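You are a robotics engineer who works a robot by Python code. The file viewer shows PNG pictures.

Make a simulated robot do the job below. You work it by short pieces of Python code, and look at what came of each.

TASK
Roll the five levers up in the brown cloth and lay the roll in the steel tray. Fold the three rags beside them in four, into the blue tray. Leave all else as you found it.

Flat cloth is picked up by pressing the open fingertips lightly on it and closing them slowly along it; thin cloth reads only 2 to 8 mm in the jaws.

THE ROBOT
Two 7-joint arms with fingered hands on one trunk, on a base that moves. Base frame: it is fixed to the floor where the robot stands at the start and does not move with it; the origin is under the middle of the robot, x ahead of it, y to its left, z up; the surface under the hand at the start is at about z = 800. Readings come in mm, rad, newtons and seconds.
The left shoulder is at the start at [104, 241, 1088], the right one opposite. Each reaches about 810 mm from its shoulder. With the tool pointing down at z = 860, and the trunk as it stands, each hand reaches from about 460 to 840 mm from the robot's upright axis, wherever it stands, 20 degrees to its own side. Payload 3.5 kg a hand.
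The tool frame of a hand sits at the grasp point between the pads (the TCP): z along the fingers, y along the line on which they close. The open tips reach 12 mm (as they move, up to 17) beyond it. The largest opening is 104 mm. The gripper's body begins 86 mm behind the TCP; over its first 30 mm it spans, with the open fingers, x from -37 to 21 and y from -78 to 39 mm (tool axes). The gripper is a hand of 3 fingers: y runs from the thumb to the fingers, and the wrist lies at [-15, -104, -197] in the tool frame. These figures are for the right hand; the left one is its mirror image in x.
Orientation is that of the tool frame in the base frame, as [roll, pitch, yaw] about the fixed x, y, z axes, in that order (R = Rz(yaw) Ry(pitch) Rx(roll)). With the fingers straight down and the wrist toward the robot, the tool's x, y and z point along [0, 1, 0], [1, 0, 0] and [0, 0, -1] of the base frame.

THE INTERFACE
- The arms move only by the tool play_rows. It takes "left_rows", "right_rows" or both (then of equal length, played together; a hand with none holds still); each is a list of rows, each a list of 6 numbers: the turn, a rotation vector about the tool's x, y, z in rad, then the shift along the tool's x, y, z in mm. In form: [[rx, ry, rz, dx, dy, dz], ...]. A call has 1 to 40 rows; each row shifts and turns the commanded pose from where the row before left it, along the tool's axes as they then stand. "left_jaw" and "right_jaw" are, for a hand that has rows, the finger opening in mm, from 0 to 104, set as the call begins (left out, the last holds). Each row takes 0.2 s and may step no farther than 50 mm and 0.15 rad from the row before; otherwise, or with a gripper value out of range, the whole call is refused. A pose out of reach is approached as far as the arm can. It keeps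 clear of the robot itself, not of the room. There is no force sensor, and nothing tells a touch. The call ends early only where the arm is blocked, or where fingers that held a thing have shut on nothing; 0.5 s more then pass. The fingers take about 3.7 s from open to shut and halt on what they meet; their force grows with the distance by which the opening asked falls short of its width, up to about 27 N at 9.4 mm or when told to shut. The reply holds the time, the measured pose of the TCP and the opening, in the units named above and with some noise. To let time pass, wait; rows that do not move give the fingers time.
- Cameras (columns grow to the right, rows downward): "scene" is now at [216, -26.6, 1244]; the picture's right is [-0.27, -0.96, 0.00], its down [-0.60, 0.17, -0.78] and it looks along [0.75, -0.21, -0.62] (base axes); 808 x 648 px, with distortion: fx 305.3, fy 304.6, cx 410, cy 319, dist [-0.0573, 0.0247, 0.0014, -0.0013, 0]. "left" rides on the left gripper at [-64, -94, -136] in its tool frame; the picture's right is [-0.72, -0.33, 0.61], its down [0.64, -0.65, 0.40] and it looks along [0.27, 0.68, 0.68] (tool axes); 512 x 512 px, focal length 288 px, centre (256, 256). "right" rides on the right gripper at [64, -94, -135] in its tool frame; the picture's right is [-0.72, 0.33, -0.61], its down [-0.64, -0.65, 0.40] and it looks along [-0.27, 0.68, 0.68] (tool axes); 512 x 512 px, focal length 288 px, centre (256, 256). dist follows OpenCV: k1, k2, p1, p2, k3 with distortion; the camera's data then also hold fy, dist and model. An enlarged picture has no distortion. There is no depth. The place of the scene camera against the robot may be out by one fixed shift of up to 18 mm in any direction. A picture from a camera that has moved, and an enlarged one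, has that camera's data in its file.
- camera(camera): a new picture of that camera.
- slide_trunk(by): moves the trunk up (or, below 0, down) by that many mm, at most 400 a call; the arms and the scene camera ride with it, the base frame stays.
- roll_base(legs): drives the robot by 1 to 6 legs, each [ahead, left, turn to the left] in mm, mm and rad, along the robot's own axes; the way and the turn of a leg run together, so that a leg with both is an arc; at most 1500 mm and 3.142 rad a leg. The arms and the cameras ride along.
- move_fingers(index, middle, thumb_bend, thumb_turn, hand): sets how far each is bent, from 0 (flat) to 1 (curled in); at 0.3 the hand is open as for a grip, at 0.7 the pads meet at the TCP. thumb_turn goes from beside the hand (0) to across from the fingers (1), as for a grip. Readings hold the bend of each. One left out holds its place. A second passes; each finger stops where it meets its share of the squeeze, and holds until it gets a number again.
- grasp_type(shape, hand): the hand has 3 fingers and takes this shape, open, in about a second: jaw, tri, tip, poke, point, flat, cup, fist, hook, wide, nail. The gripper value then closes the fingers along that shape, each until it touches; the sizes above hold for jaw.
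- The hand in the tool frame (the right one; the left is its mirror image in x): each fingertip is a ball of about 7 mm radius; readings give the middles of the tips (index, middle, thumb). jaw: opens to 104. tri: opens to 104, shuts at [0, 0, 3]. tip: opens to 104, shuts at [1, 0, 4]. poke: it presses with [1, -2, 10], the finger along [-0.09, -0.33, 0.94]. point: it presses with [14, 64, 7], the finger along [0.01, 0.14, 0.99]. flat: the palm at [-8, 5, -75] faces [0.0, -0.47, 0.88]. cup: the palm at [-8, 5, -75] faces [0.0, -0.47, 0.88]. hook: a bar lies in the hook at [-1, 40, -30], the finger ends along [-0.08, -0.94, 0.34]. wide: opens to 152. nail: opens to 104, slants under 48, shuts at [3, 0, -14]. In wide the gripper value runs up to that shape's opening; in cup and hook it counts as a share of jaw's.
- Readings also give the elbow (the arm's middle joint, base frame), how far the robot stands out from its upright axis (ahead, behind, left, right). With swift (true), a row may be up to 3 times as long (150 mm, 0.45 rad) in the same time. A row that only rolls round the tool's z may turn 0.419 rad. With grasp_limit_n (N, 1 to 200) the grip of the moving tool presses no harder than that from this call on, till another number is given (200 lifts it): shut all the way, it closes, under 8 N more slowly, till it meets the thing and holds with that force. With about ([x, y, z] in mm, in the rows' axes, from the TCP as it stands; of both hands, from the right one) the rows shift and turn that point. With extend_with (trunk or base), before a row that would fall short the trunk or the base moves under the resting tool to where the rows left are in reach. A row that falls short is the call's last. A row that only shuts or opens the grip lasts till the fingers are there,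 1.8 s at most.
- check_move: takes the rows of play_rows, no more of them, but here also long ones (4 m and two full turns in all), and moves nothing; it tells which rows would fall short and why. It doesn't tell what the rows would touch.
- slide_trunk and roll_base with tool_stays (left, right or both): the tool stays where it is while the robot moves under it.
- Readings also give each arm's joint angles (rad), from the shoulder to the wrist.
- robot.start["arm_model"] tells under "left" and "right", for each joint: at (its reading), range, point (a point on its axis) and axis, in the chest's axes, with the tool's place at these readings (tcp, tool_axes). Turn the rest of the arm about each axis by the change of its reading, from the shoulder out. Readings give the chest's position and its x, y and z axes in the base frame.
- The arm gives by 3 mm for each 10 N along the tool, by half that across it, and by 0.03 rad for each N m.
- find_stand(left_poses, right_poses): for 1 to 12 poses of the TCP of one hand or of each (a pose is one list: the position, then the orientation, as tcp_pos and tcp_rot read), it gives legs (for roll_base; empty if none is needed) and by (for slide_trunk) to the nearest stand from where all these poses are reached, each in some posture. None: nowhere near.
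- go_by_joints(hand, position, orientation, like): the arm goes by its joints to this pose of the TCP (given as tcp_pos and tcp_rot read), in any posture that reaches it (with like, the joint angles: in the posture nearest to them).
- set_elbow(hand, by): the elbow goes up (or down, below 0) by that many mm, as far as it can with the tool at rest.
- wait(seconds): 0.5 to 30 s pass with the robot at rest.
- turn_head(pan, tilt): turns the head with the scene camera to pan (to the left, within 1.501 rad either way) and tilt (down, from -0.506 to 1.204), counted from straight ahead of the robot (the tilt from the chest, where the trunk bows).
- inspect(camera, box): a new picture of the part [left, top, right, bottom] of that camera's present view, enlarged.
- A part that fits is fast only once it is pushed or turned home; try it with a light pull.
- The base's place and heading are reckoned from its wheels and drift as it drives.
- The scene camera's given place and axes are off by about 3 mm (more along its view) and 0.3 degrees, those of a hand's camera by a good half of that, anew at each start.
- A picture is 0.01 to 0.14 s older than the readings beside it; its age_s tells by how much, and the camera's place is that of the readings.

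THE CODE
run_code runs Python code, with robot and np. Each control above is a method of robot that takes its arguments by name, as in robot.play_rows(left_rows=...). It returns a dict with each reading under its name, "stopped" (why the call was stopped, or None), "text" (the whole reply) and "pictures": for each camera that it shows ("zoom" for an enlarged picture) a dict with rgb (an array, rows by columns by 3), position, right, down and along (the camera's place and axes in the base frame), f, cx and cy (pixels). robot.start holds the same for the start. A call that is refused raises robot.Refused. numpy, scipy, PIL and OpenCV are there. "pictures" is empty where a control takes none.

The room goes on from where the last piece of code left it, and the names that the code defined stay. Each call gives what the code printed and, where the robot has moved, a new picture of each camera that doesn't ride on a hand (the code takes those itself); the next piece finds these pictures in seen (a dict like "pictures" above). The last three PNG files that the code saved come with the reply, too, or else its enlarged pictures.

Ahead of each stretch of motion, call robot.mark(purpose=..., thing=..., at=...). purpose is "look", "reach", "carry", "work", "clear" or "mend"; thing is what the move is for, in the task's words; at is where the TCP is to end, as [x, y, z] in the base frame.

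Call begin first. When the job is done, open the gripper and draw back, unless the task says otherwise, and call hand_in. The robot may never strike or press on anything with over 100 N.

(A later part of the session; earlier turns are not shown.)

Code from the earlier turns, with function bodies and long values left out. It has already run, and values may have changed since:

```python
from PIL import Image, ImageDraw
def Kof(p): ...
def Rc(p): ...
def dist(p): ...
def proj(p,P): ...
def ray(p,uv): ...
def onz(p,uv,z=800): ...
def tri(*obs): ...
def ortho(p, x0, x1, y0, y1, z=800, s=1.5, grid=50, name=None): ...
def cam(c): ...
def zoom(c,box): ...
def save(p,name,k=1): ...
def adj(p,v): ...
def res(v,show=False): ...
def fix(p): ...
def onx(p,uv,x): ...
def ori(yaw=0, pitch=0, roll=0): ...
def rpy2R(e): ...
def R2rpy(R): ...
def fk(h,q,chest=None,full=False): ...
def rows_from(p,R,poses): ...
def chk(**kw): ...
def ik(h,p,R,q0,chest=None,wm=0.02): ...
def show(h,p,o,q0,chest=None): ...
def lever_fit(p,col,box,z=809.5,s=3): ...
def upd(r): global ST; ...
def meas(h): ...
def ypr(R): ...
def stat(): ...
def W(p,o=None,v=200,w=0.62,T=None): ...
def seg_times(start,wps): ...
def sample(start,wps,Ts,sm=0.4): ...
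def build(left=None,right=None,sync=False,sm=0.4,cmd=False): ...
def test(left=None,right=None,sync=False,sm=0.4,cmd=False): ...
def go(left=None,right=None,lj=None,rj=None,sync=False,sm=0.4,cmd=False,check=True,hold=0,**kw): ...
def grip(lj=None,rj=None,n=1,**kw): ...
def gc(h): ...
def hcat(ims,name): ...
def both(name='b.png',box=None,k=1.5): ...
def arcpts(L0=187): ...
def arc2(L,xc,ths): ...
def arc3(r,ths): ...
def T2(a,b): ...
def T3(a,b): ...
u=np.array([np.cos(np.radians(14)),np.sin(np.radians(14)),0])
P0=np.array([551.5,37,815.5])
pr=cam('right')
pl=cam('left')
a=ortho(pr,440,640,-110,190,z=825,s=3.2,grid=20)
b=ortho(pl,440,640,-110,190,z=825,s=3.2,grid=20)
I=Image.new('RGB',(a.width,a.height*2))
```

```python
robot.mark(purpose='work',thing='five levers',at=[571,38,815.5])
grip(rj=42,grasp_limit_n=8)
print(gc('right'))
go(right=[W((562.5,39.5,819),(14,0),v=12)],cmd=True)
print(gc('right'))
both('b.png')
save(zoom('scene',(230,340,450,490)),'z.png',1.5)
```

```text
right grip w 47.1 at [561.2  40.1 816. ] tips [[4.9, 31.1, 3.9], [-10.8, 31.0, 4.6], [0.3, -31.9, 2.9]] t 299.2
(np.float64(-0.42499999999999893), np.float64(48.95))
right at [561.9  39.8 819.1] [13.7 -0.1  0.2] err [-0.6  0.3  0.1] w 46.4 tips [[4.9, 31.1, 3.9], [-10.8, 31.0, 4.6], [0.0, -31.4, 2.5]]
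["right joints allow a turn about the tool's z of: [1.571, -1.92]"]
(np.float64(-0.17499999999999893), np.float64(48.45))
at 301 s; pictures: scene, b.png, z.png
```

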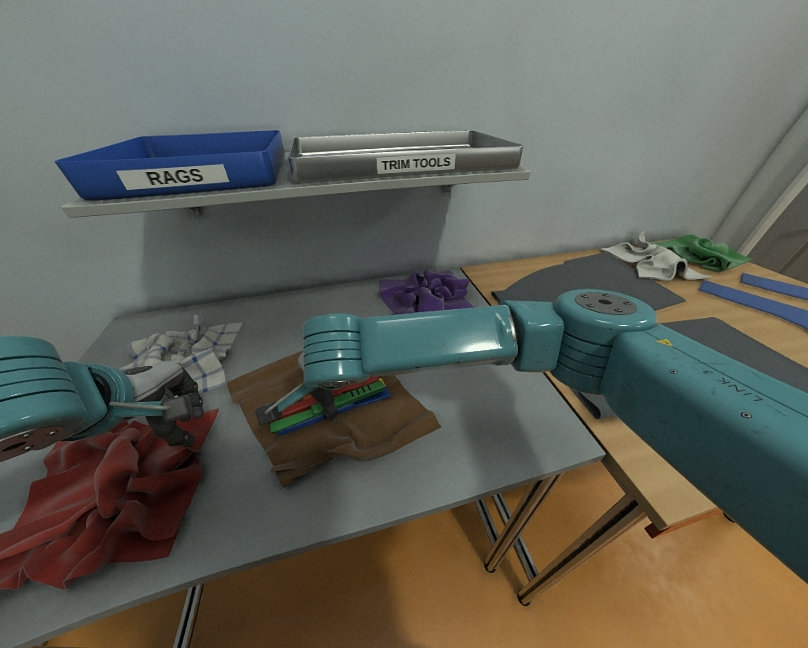

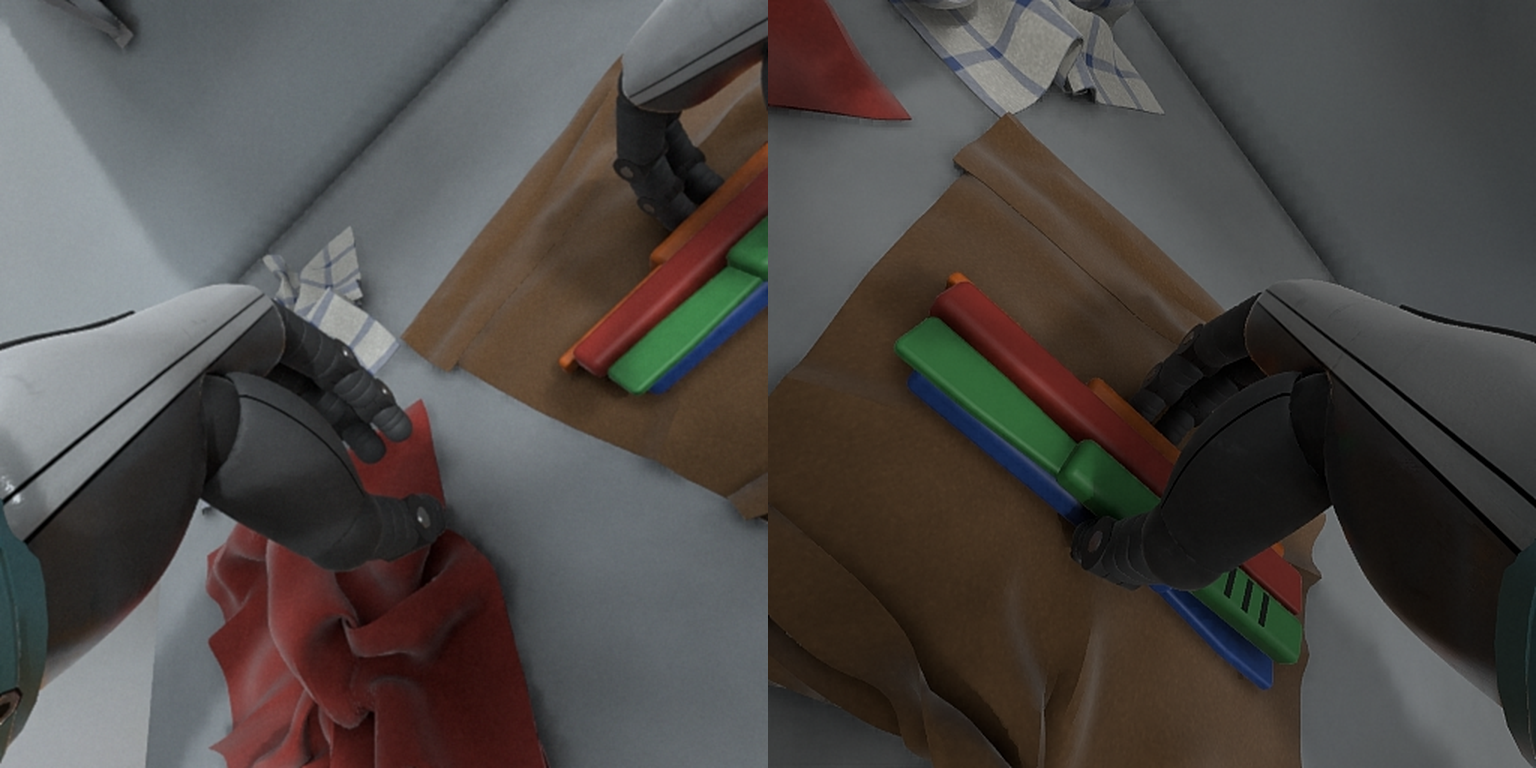

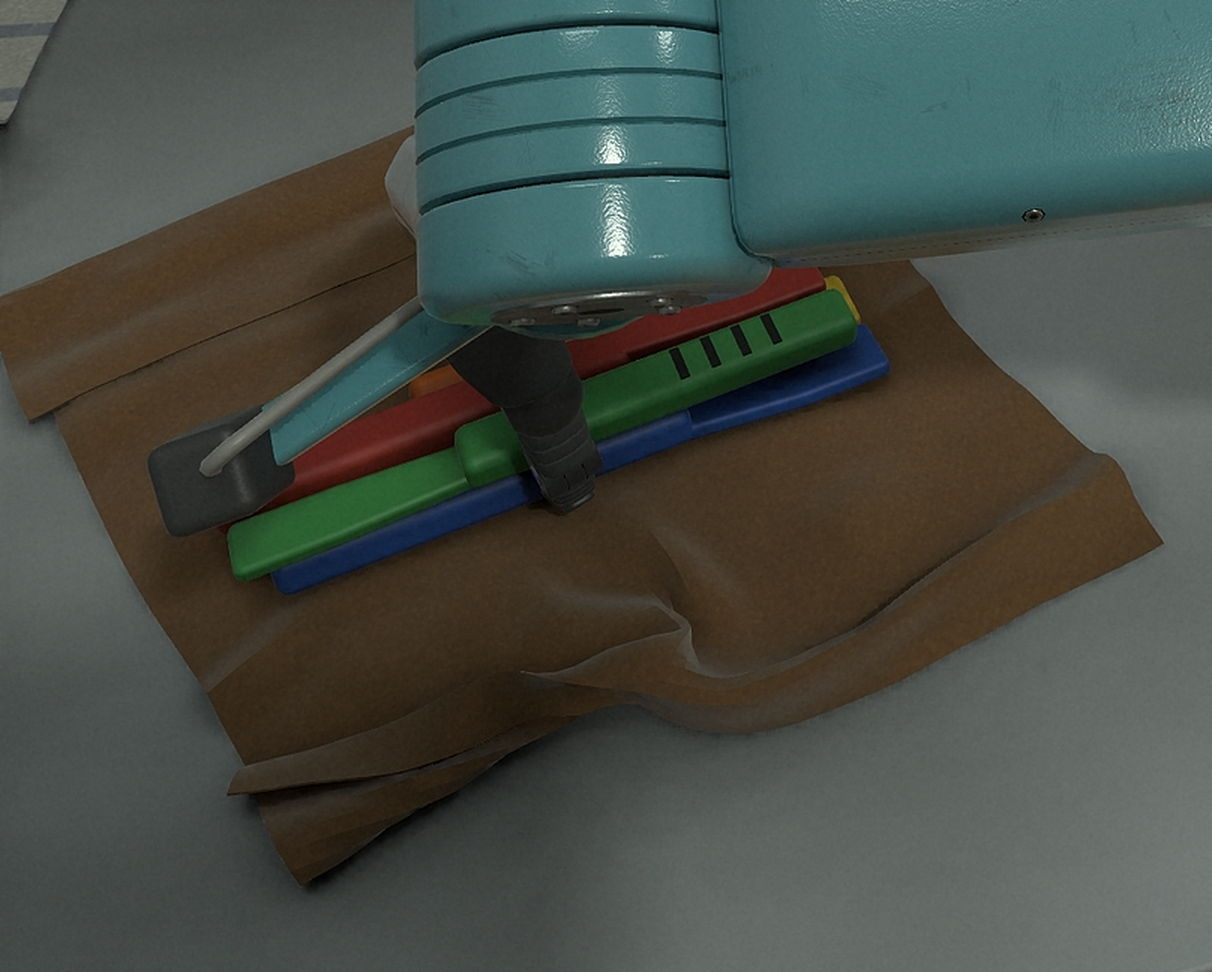

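```python
go(right=[W((563,39.5,825),(14,0),v=15),W((570,39,825),(22,0),T=1.2)],cmd=True)
print(gc('right'))
pr=cam('right');pl=cam('left');p=fix(zoom('scene',(200,300,470,520)))
a=ortho(p,400,780,-160,240,z=802,s=2.0,grid=20)
b=ortho(pl,400,780,-160,240,z=802,s=2.0,grid=20)
hcat([a,b],'o.png')
both('b.png')
```

```text
right at [569.7  39.5 825.1] [22.  -0.1  0.3] err [-0.3  0.5  0.1] w 42.2 tips [[6.0, 28.0, 3.9], [-11.6, 27.8, 4.2], [0.8, -29.2, 2.7]]
["right joints allow a turn about the tool's z of: [1.571, -1.745]"]
(np.float64(-0.6500000000000004), np.float64(43.099999999999994))
at 306 s; pictures: scene, o.png, b.png
```

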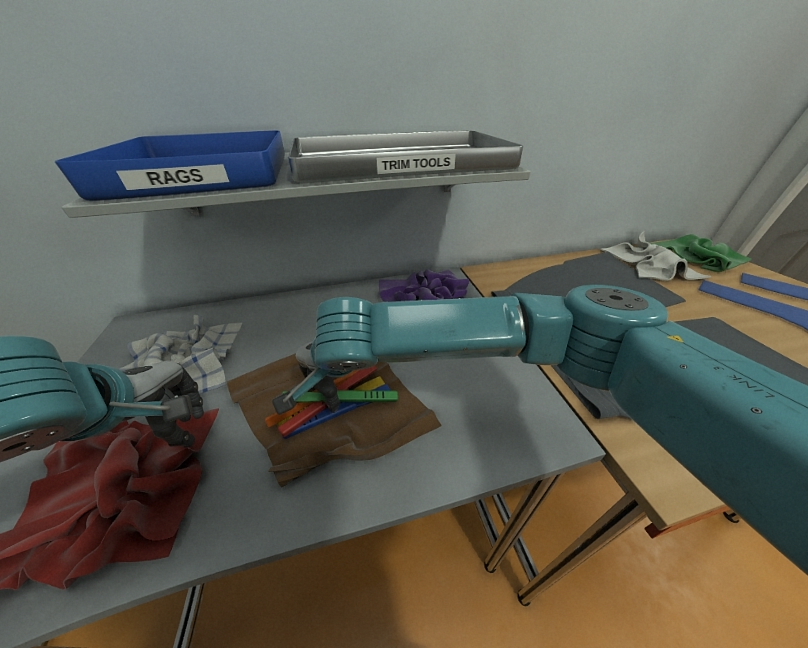

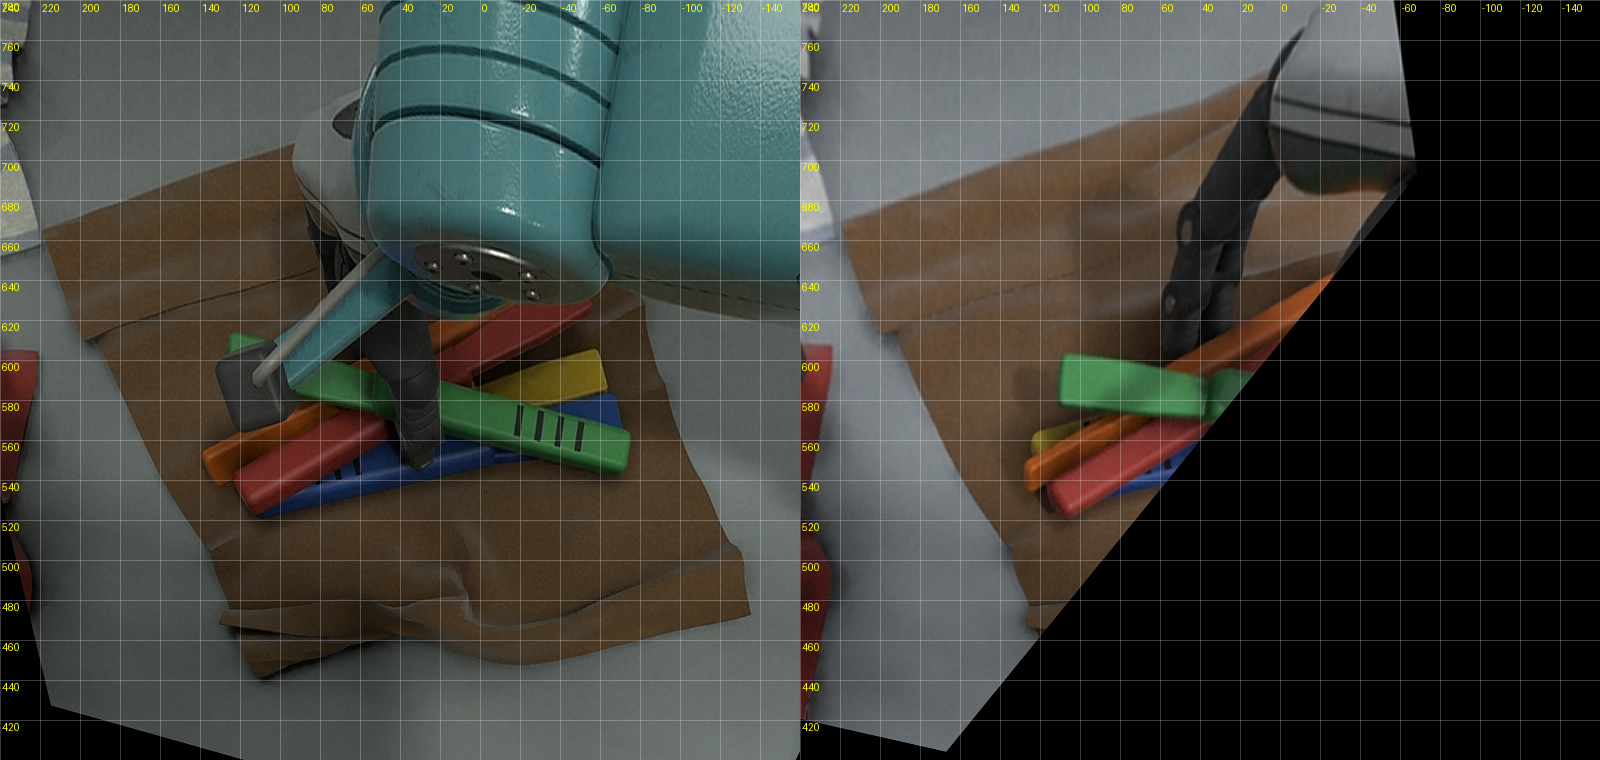

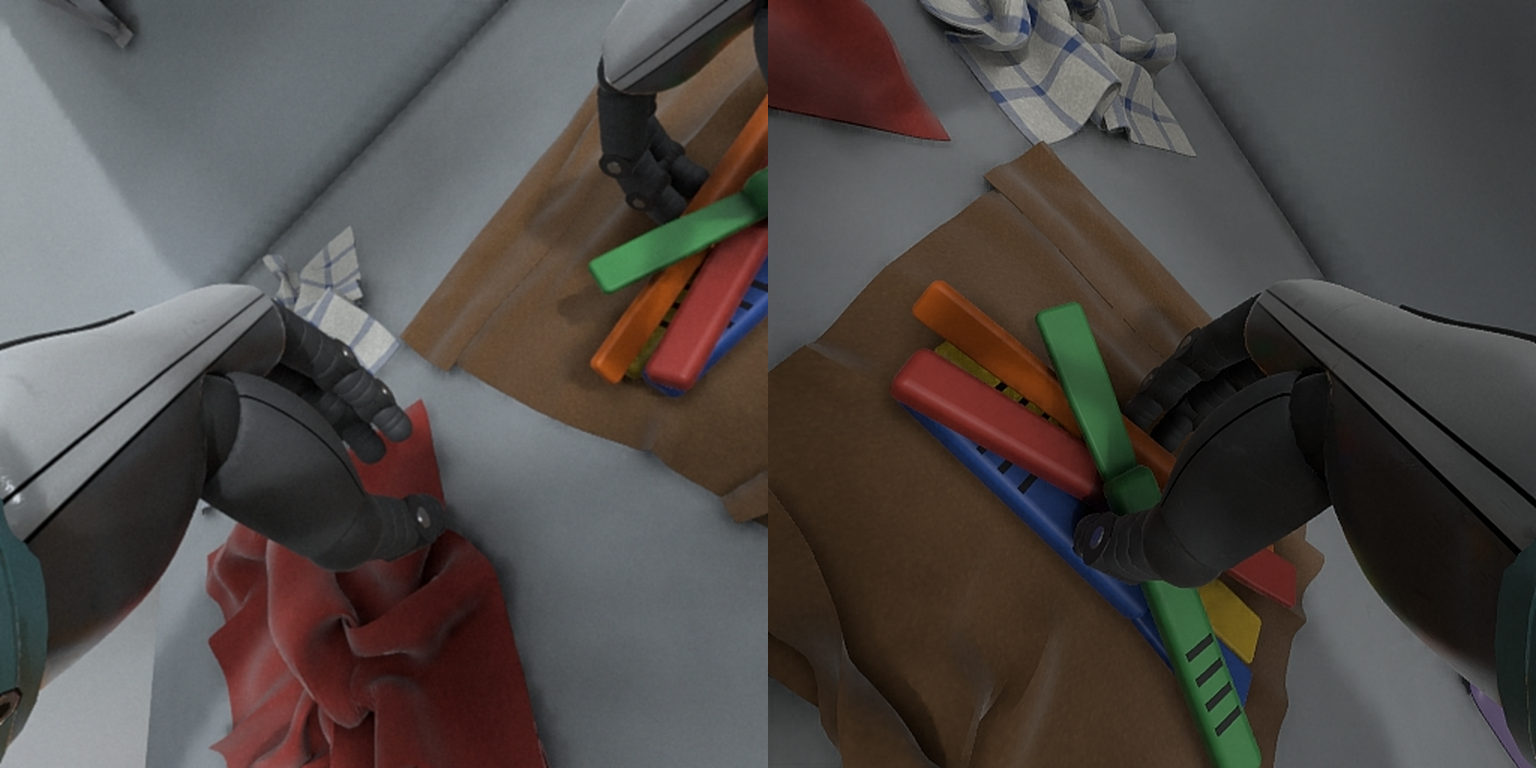

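```python
robot.mark(purpose='mend',thing='green lever',at=[560,-40,885])
grip(rj=72)
go(right=[W((570,39,862),(20,0),v=70),W((545,-45,890),(-5,0),v=140)],cmd=True)
pr=cam('right');pl=cam('left');p=fix(zoom('scene',(230,330,450,490)))
a=ortho(p,460,680,-120,180,z=820,s=2.7,grid=20)
b=ortho(pr,460,680,-120,180,z=820,s=2.7,grid=20)
hcat([a,b],'o.png')
both('b.png');save(p,'z.png',1.5)
```

```text
right grip w 73.9 at [569.6  39.5 824.8] tips [[6.6, 42.7, 3.9], [-10.8, 42.4, 4.2], [-0.1, -43.8, 2.9]] t 307.5
right at [544.7 -45.  889.8] [-5.  -0.3  0.2] err [-0.3  0.  -0.2] w 71.7 tips [[6.6, 42.7, 3.9], [-10.8, 42.4, 4.2], [-0.1, -43.8, 2.9]]
["right joints allow a turn about the tool's z of: [2.269, -2.967]"]
at 310 s; pictures: scene, o.png, b.png, z.png
```

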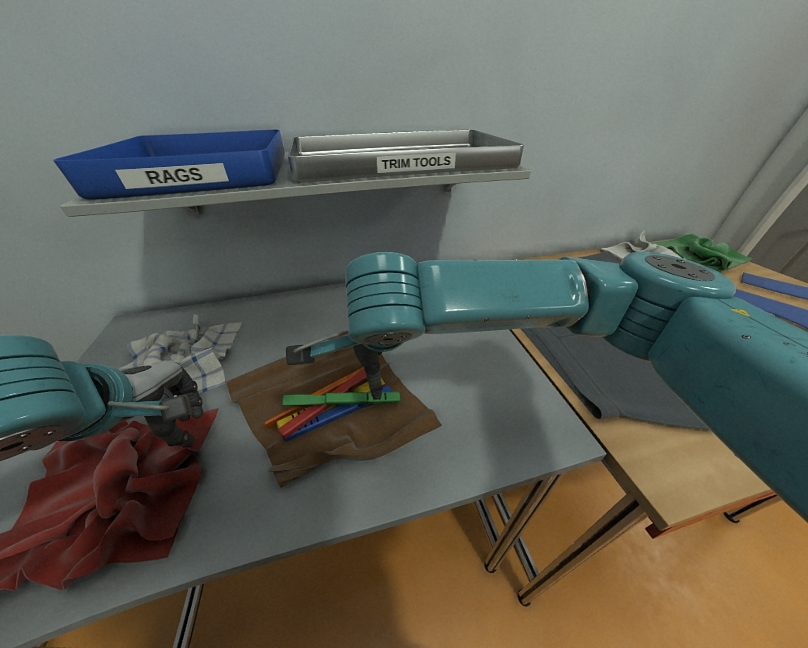

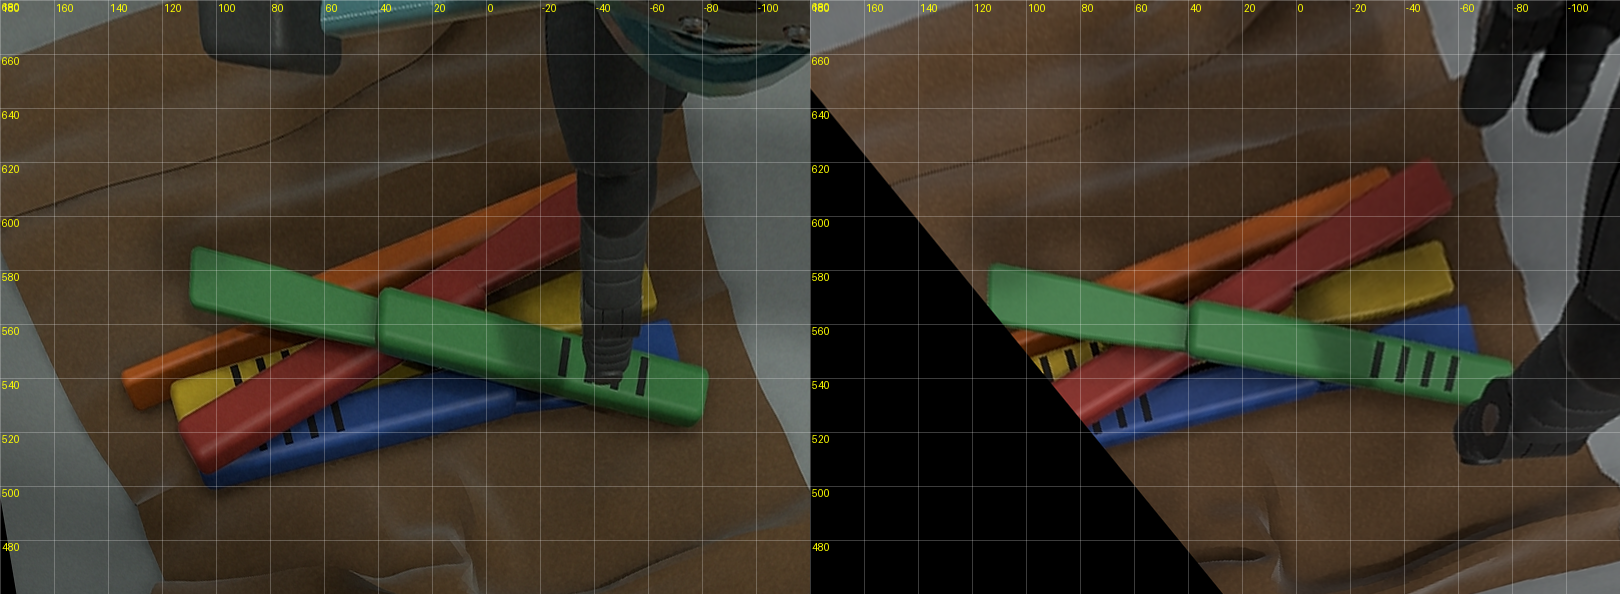

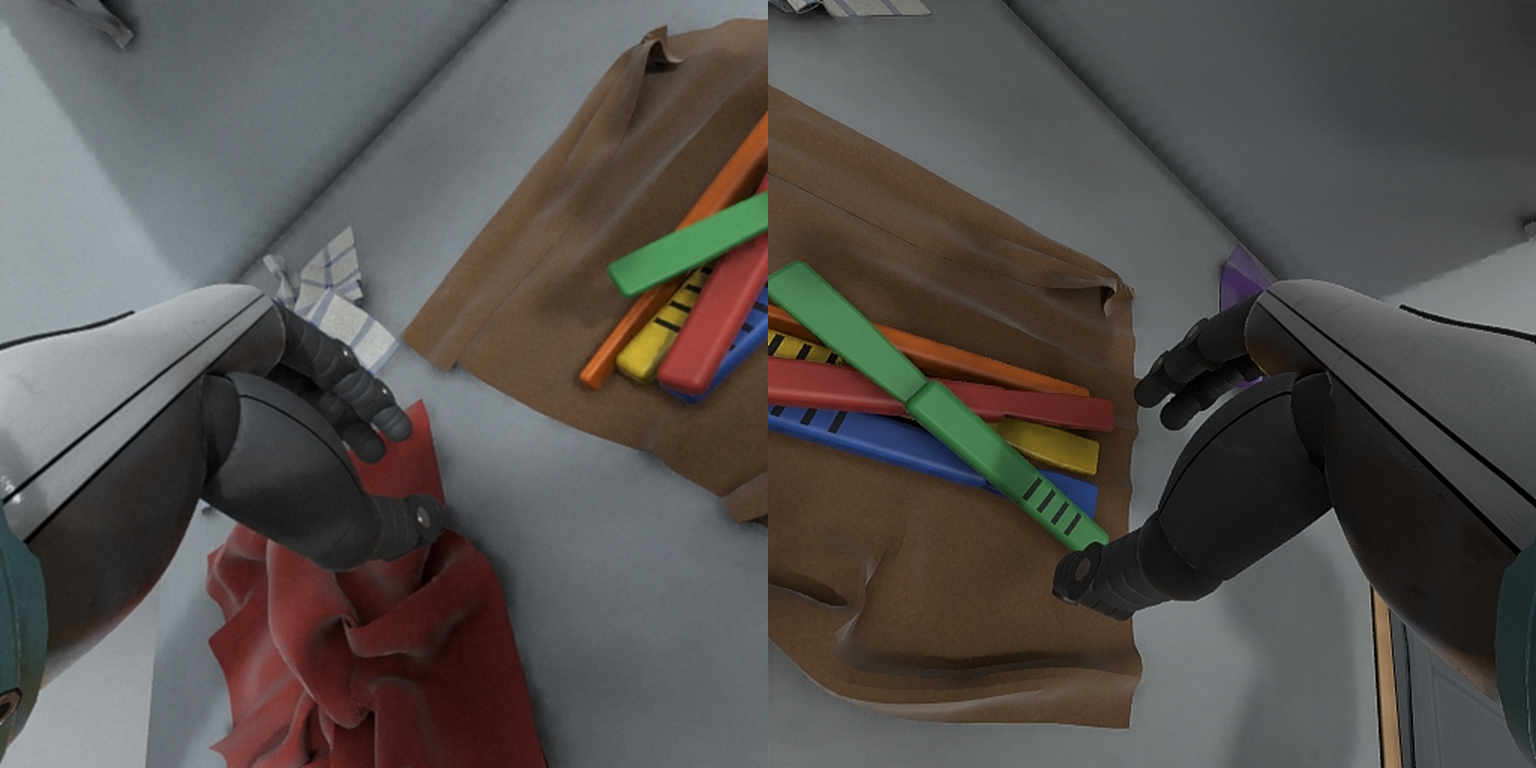

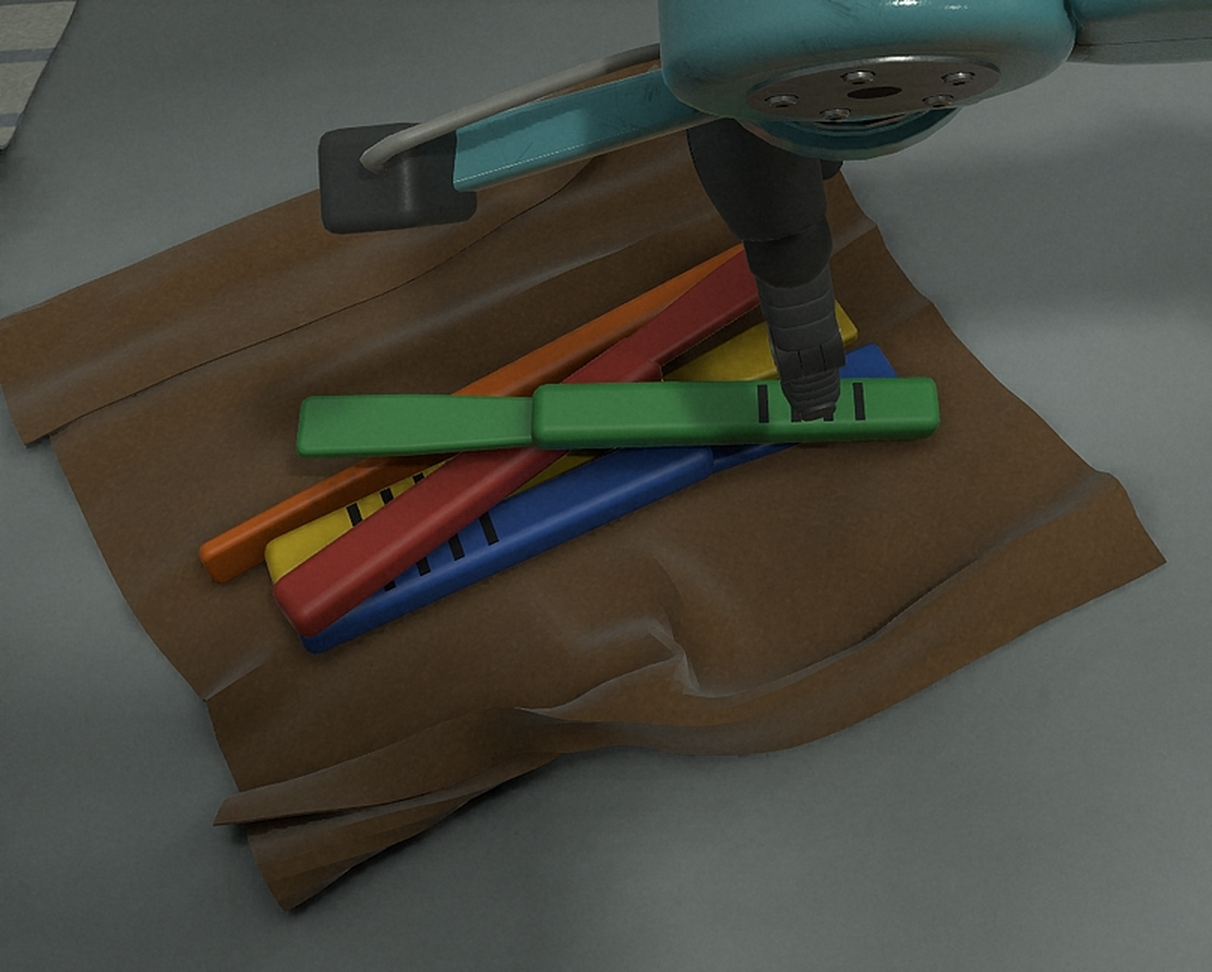

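```python
ps=fix(zoom('scene',(260,345,420,455)));prz=zoom('right',(0,150,260,410));plz=zoom('left',(340,60,512,290))
save(ps,'s.png',1.5);save(prz,'r.png',2);save(plz,'l.png',2)
print(ps['rgb'].shape,prz['rgb'].shape,plz['rgb'].shape)
```

```text
(648, 808, 3) (512, 512, 3) (512, 512, 3)
at 310 s; pictures: s.png, r.png, l.png
```

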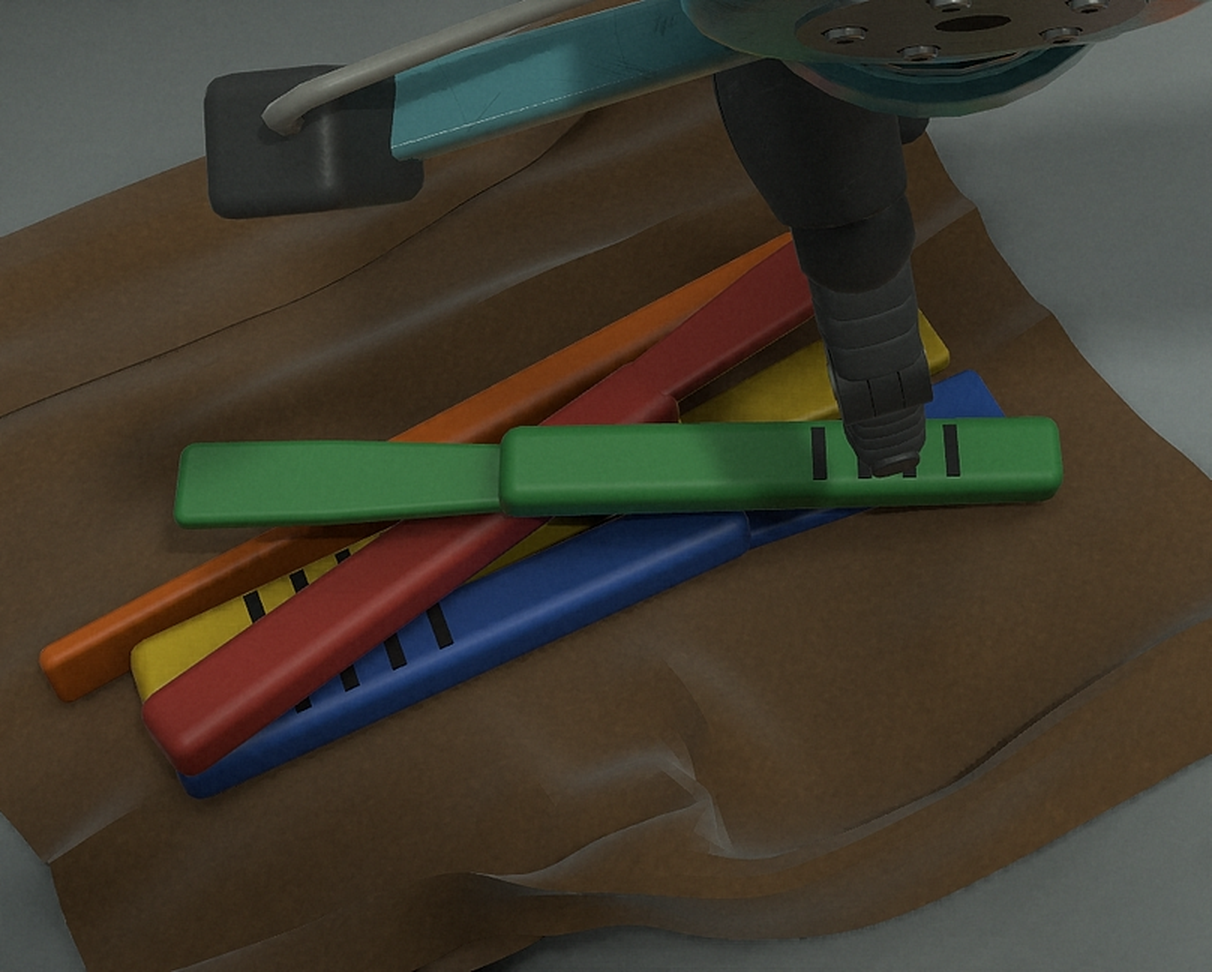

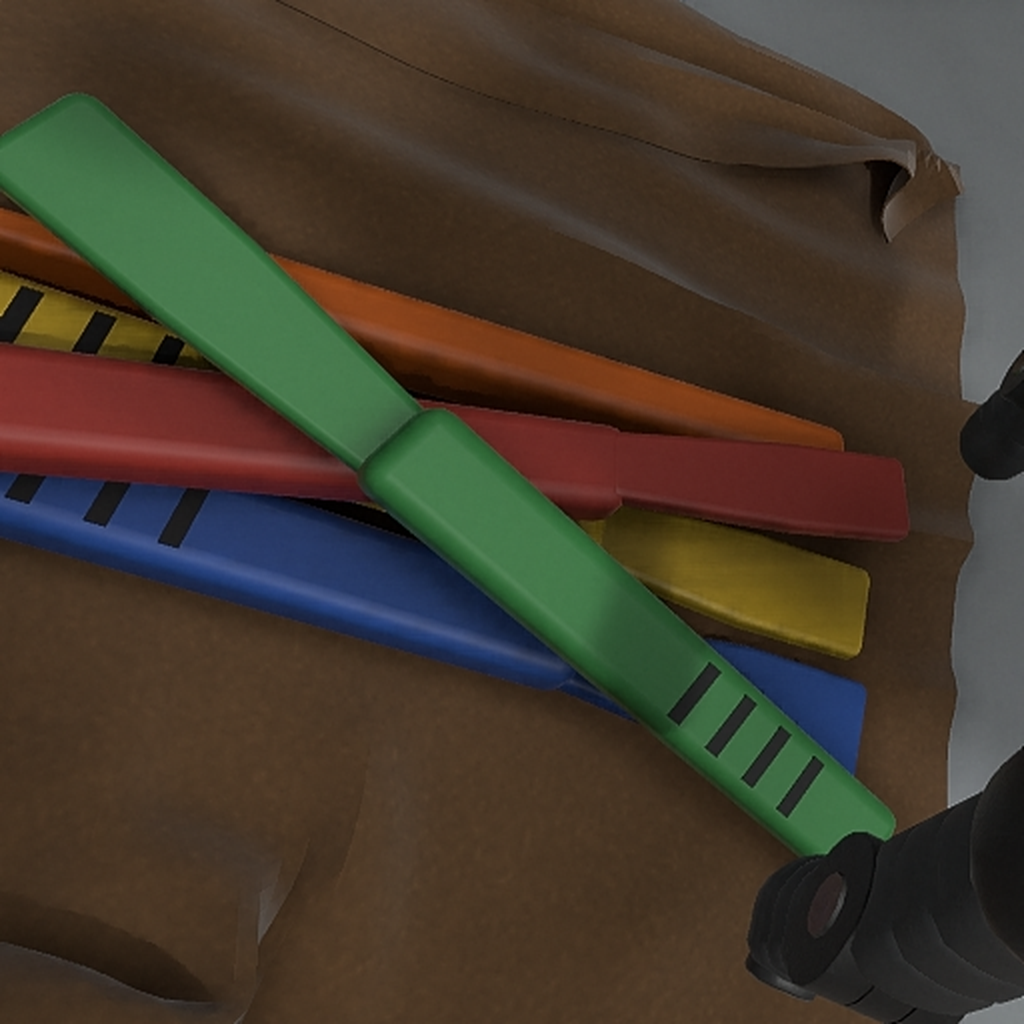

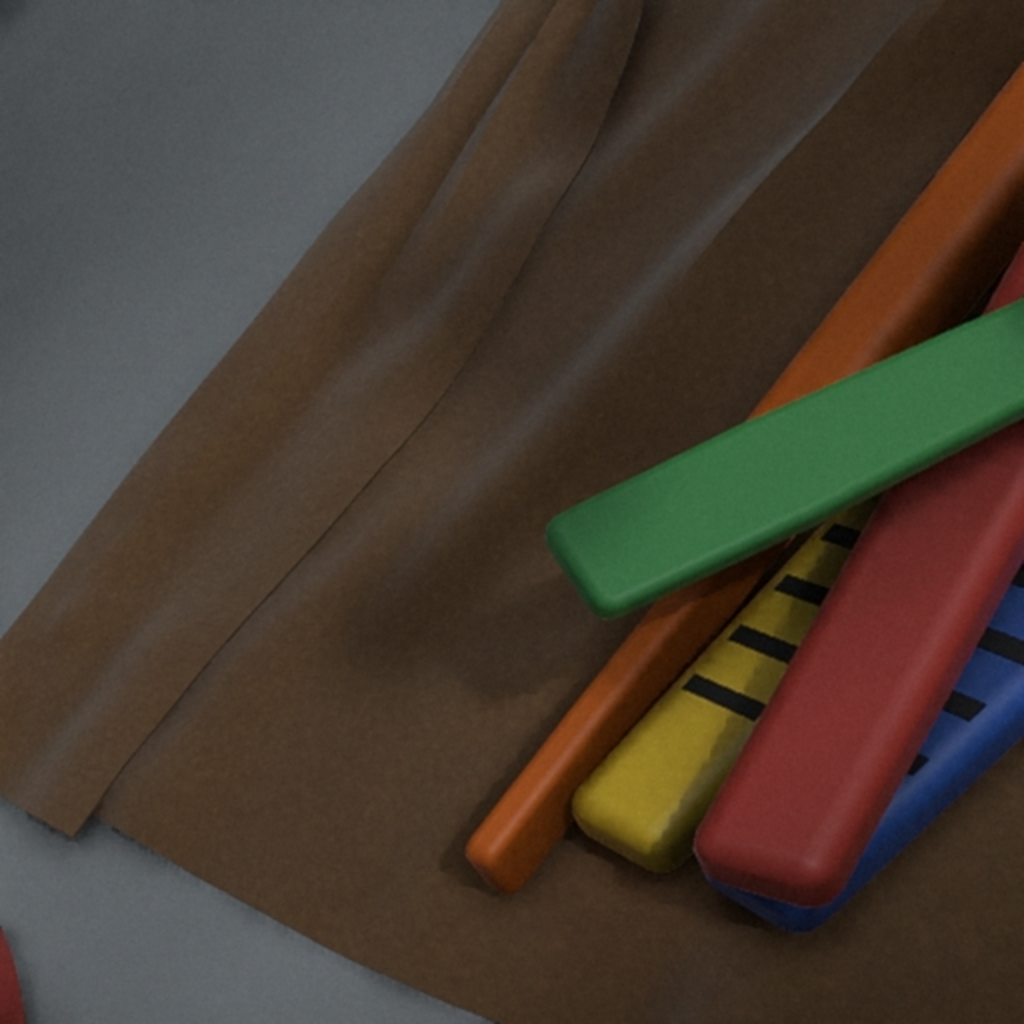

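```python
S=lambda u,v:(ps,(u/1.5,v/1.5));Rr=lambda u,v:(prz,(u/2,v/2));Ll=lambda u,v:(plz,(u/2,v/2))
for n,a in dict(gm4=(S(820,453),Rr(694,694)),gm1=(S(952,450),Rr(801,787)),gsh=(S(512,463),Rr(405,445)),gtip=(S(190,450),Rr(80,102),Ll(560,530)),
  ym1=(S(250,594),Ll(690,680)),ym2=(S(295,571),Ll(738,632),Rr(32,288)),bm4=(S(447,646),Rr(169,545)),rbutt=(S(165,720),Ll(765,860)),rsh=(S(660,372),Rr(617,465)),otip=(S(48,657),Ll(485,850))).items():
    print(n,tri(*a))
print('green by plane',[onz(prz,(694/2,694/2),z) for z in(822,826,830)])
```

```text
gm4 (array([544.4, -29.3, 824.2]), array([0.2, 0.2]))
gm1 (array([541.5, -58.6, 818.8]), array([0.4, 0.4]))
gsh (array([550.9,  36.1, 835.5]), array([0.4, 0.4]))
gtip (array([565. , 100.5, 845.9]), array([0.8, 0.5, 0.8]))
ym1 (array([553.8,  95.8, 809.1]), array([1., 1.]))
ym2 (array([547.2,  88.6, 822.7]), array([5. , 1.9, 4. ]))
bm4 (array([527.2,  55.2, 810. ]), array([0.1, 0.1]))
rbutt (array([517.3, 108.7, 821.6]), array([0., 0.]))
rsh (array([579.2,   3.7, 820.2]), array([1.3, 1.3]))
otip (array([547.1, 135.9, 811.6]), array([0.8, 0.8]))
green by plane [array([[545.5, -30.1, 822. ]]), array([[543.8, -29. , 826. ]]), array([[542.1, -27.9, 830. ]])]
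at 310 s; pictures: none, as the robot has not moved
```

```python
robot.mark(purpose='mend',thing='green lever',at=[543.7,-22,829])
go(right=[W((544,-30,862),(-5.7,0,8),T=1.2),W((543.7,-24.5,843),(-5.7,0,10),v=50)],rj=27,cmd=True)
go(right=[W((543.7,-22,829.2),(-5.7,0,10),v=45)],cmd=True)
grip(rj=0,grasp_limit_n=10)
print(gc('right'))
both('b.png',(130,200,370,440))
```

```text
right at [543.  -23.6 843. ] [-5.8  0.   9.9] err [-0.7  0.9  0. ] w 27.7 tips [[6.4, 20.2, 4.2], [-10.4, 20.6, 3.9], [0.1, -22.0, 2.6]]
["right joints allow a turn about the tool's z of: [1.745, -3.84]"]
right at [543.7 -21.7 829.1] [-5.8  0.   9.9] err [ 0.   0.3 -0.1] w 27.7 tips [[6.4, 20.2, 4.2], [-10.4, 20.6, 3.9], [0.1, -22.0, 2.6]]
["right joints allow a turn about the tool's z of: [1.92, -3.84]"]
right grip w 14.7 at [543.5 -21.4 829.5] tips [[6.0, 13.1, 4.7], [-10.7, 13.6, 3.6], [-0.7, -15.4, 2.1]] t 314.5
(np.float64(-1.0250000000000004), np.float64(14.75))
at 315 s; pictures: scene, b.png
```

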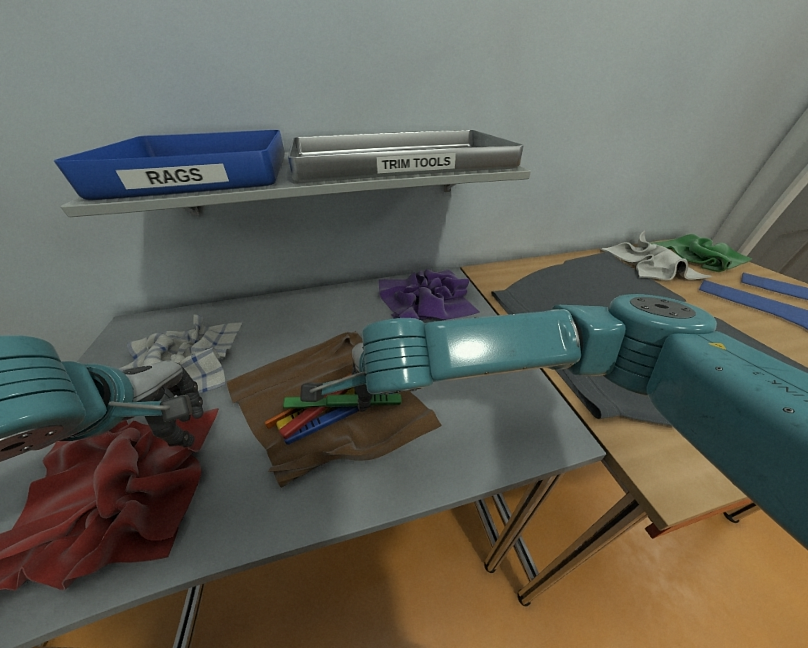

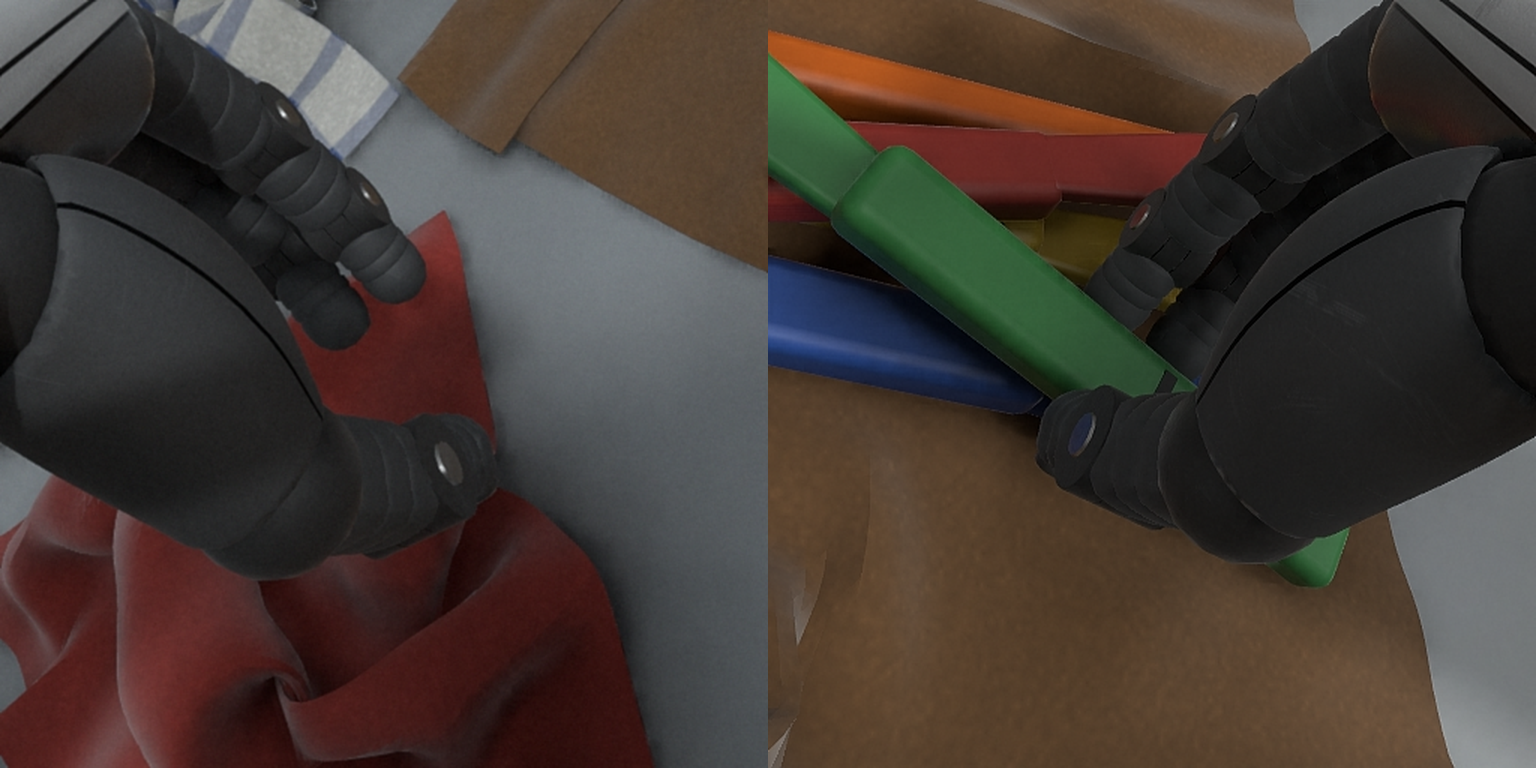

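```python
robot.mark(purpose='mend',thing='red lever',at=[537.5,72,845])
go(right=[W((543.7,-25,852),(-5,0,6),v=70),W((570,-170,865),(14,0,0),v=170)],
   left=[W((520,212,880),(7,0),T=0.6),W((535,85,868),(28,0),v=150),W((537.5,72,850),(30.7,0),v=70)],cmd=True)
pl=cam('left');pr=cam('right')
a=ortho(pl,470,650,-90,170,z=825,s=3.1,grid=20)
b=ortho(pl,470,650,-90,170,z=813,s=3.1,grid=20)
hcat([a,b],'o.png')
both('b.png')
```

```text
left at [537.5  72.  850.6] [30.8  0.2  0.1] err [0.  0.  0.6] w 28.4 tips [[-5.8, 20.7, 5.0], [10.9, 20.4, 3.1], [-0.1, -22.8, 2.8]]
right at [ 569.6 -170.   864.5] [14.  -0.2  0.3] err [-0.4  0.  -0.5] w 15.2 tips [[4.9, 12.5, 4.2], [-11.0, 13.0, 3.6], [0.2, -15.7, 2.3]]
["left joints allow a turn about the tool's z of: [4.363, -1.396]", "right joints allow a turn about the tool's z of: [2.443, -3.142]"]
at 317 s; pictures: scene, o.png, b.png
```

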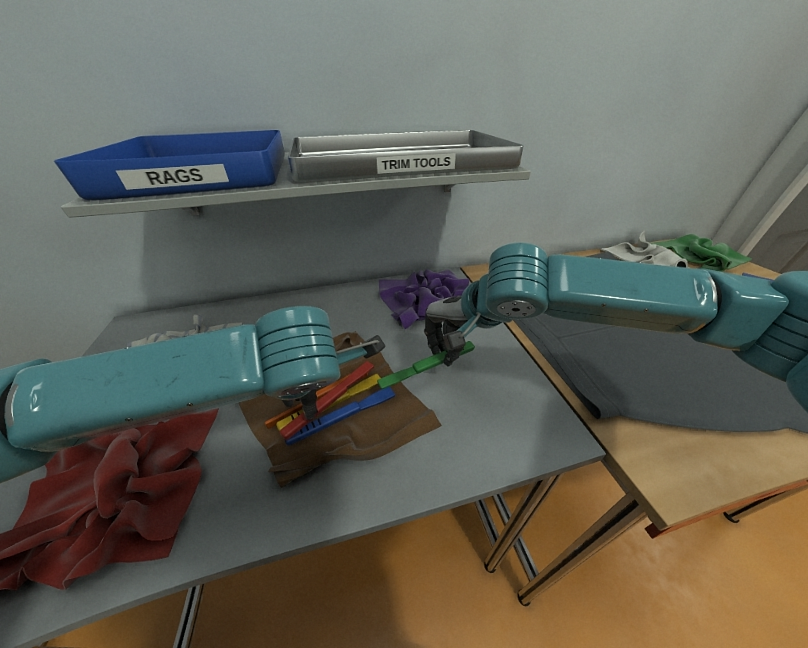

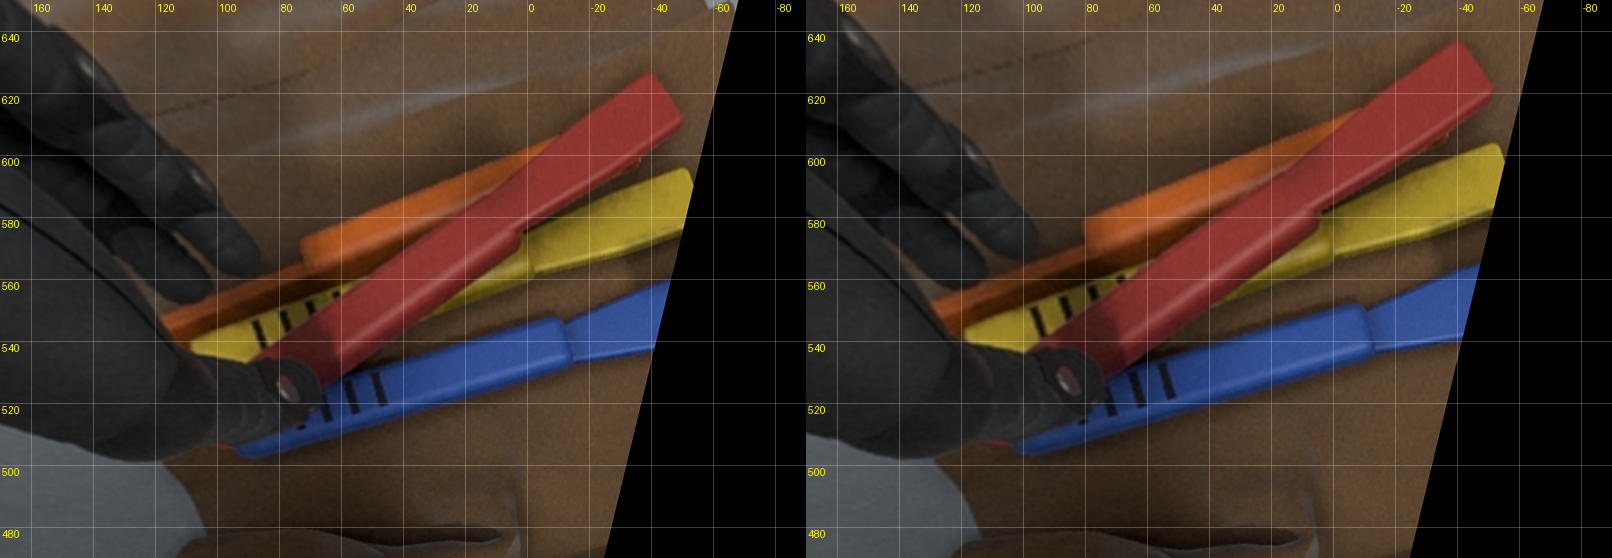

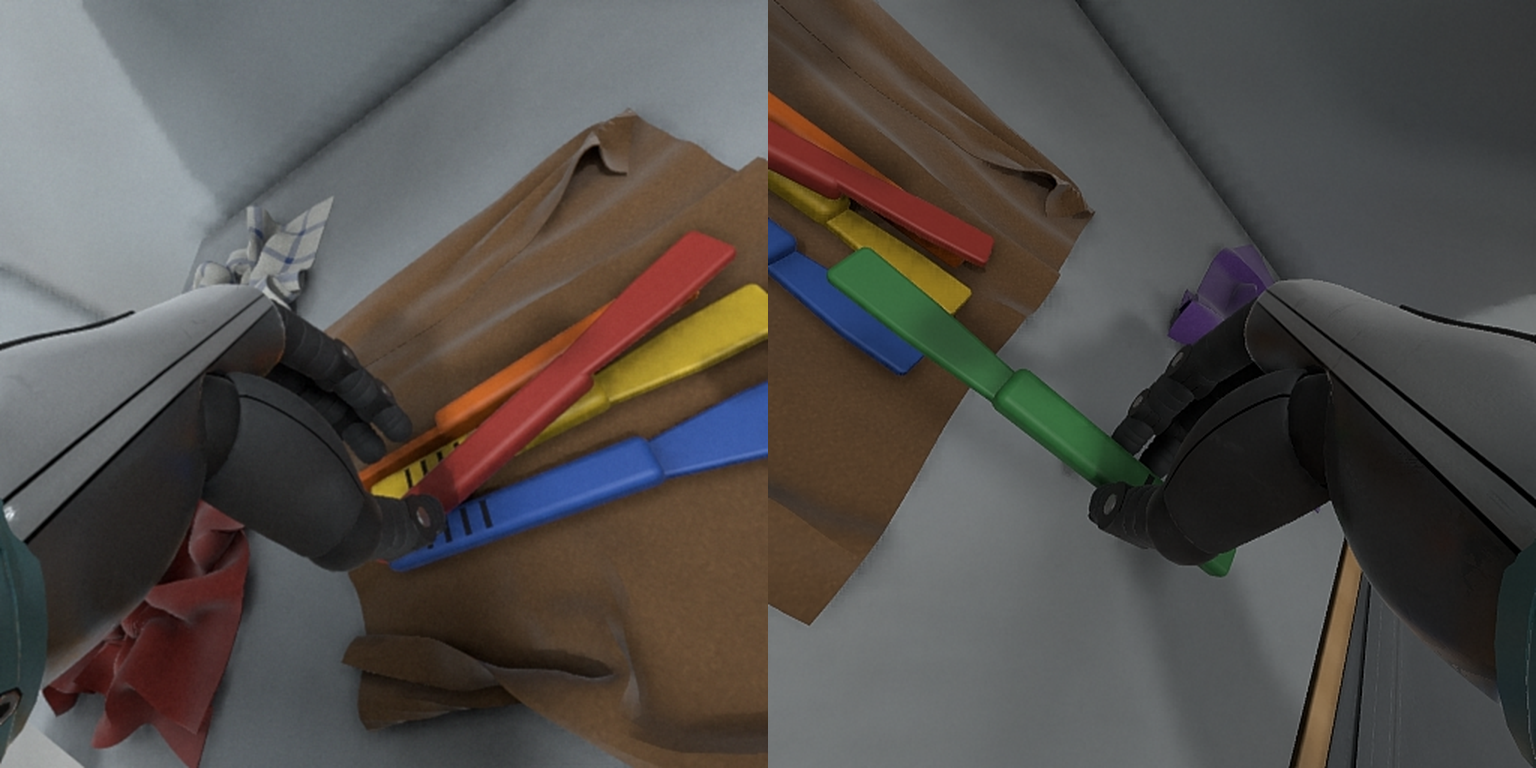

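```python
robot.mark(purpose='mend',thing='red lever',at=[551,83.7,829.5])
go(left=[W((539,69,838),(35,0),v=50),W((539,69,826.8),(35,0),v=40)],lj=25,cmd=True)
grip(lj=0,grasp_limit_n=10)
print(gc('left'))
go(left=[W((539,69,834),(35,0),v=30),W((551,83.7,835),(18.5,0),T=1.0)],cmd=True)
pl=cam('left');pr=cam('right')
a=ortho(pl,470,650,-90,170,z=833.5,s=3.1,grid=20)
b=ortho(pl,470,650,-90,170,z=813,s=3.1,grid=20)
hcat([a,b],'o.png')
both('b.png')
```

```text
left at [539.3  68.5 827. ] [34.9  0.2  0. ] err [ 0.3 -0.5  0.2] w 27.7 tips [[-5.6, 19.1, 3.9], [10.8, 20.2, 3.0], [-0.4, -19.8, 3.3]]
["left joints allow a turn about the tool's z of: [4.363, -1.396]"]
left grip w 15.2 at [539.2  68.6 827.2] tips [[-5.9, 13.2, 4.4], [10.8, 14.2, 4.2], [0.1, -14.9, 2.6]] t 320.0
(np.float64(-0.6000000000000005), np.float64(14.600000000000001))
left at [550.8  83.3 835.6] [18.5  0.2 -0.2] err [-0.2 -0.4  0.6] w 15.6 tips [[-5.9, 12.7, 2.6], [11.1, 12.9, 3.1], [0.1, -14.9, 2.6]]
["left joints allow a turn about the tool's z of: [4.014, -1.745]"]
at 322 s; pictures: scene, o.png, b.png
```

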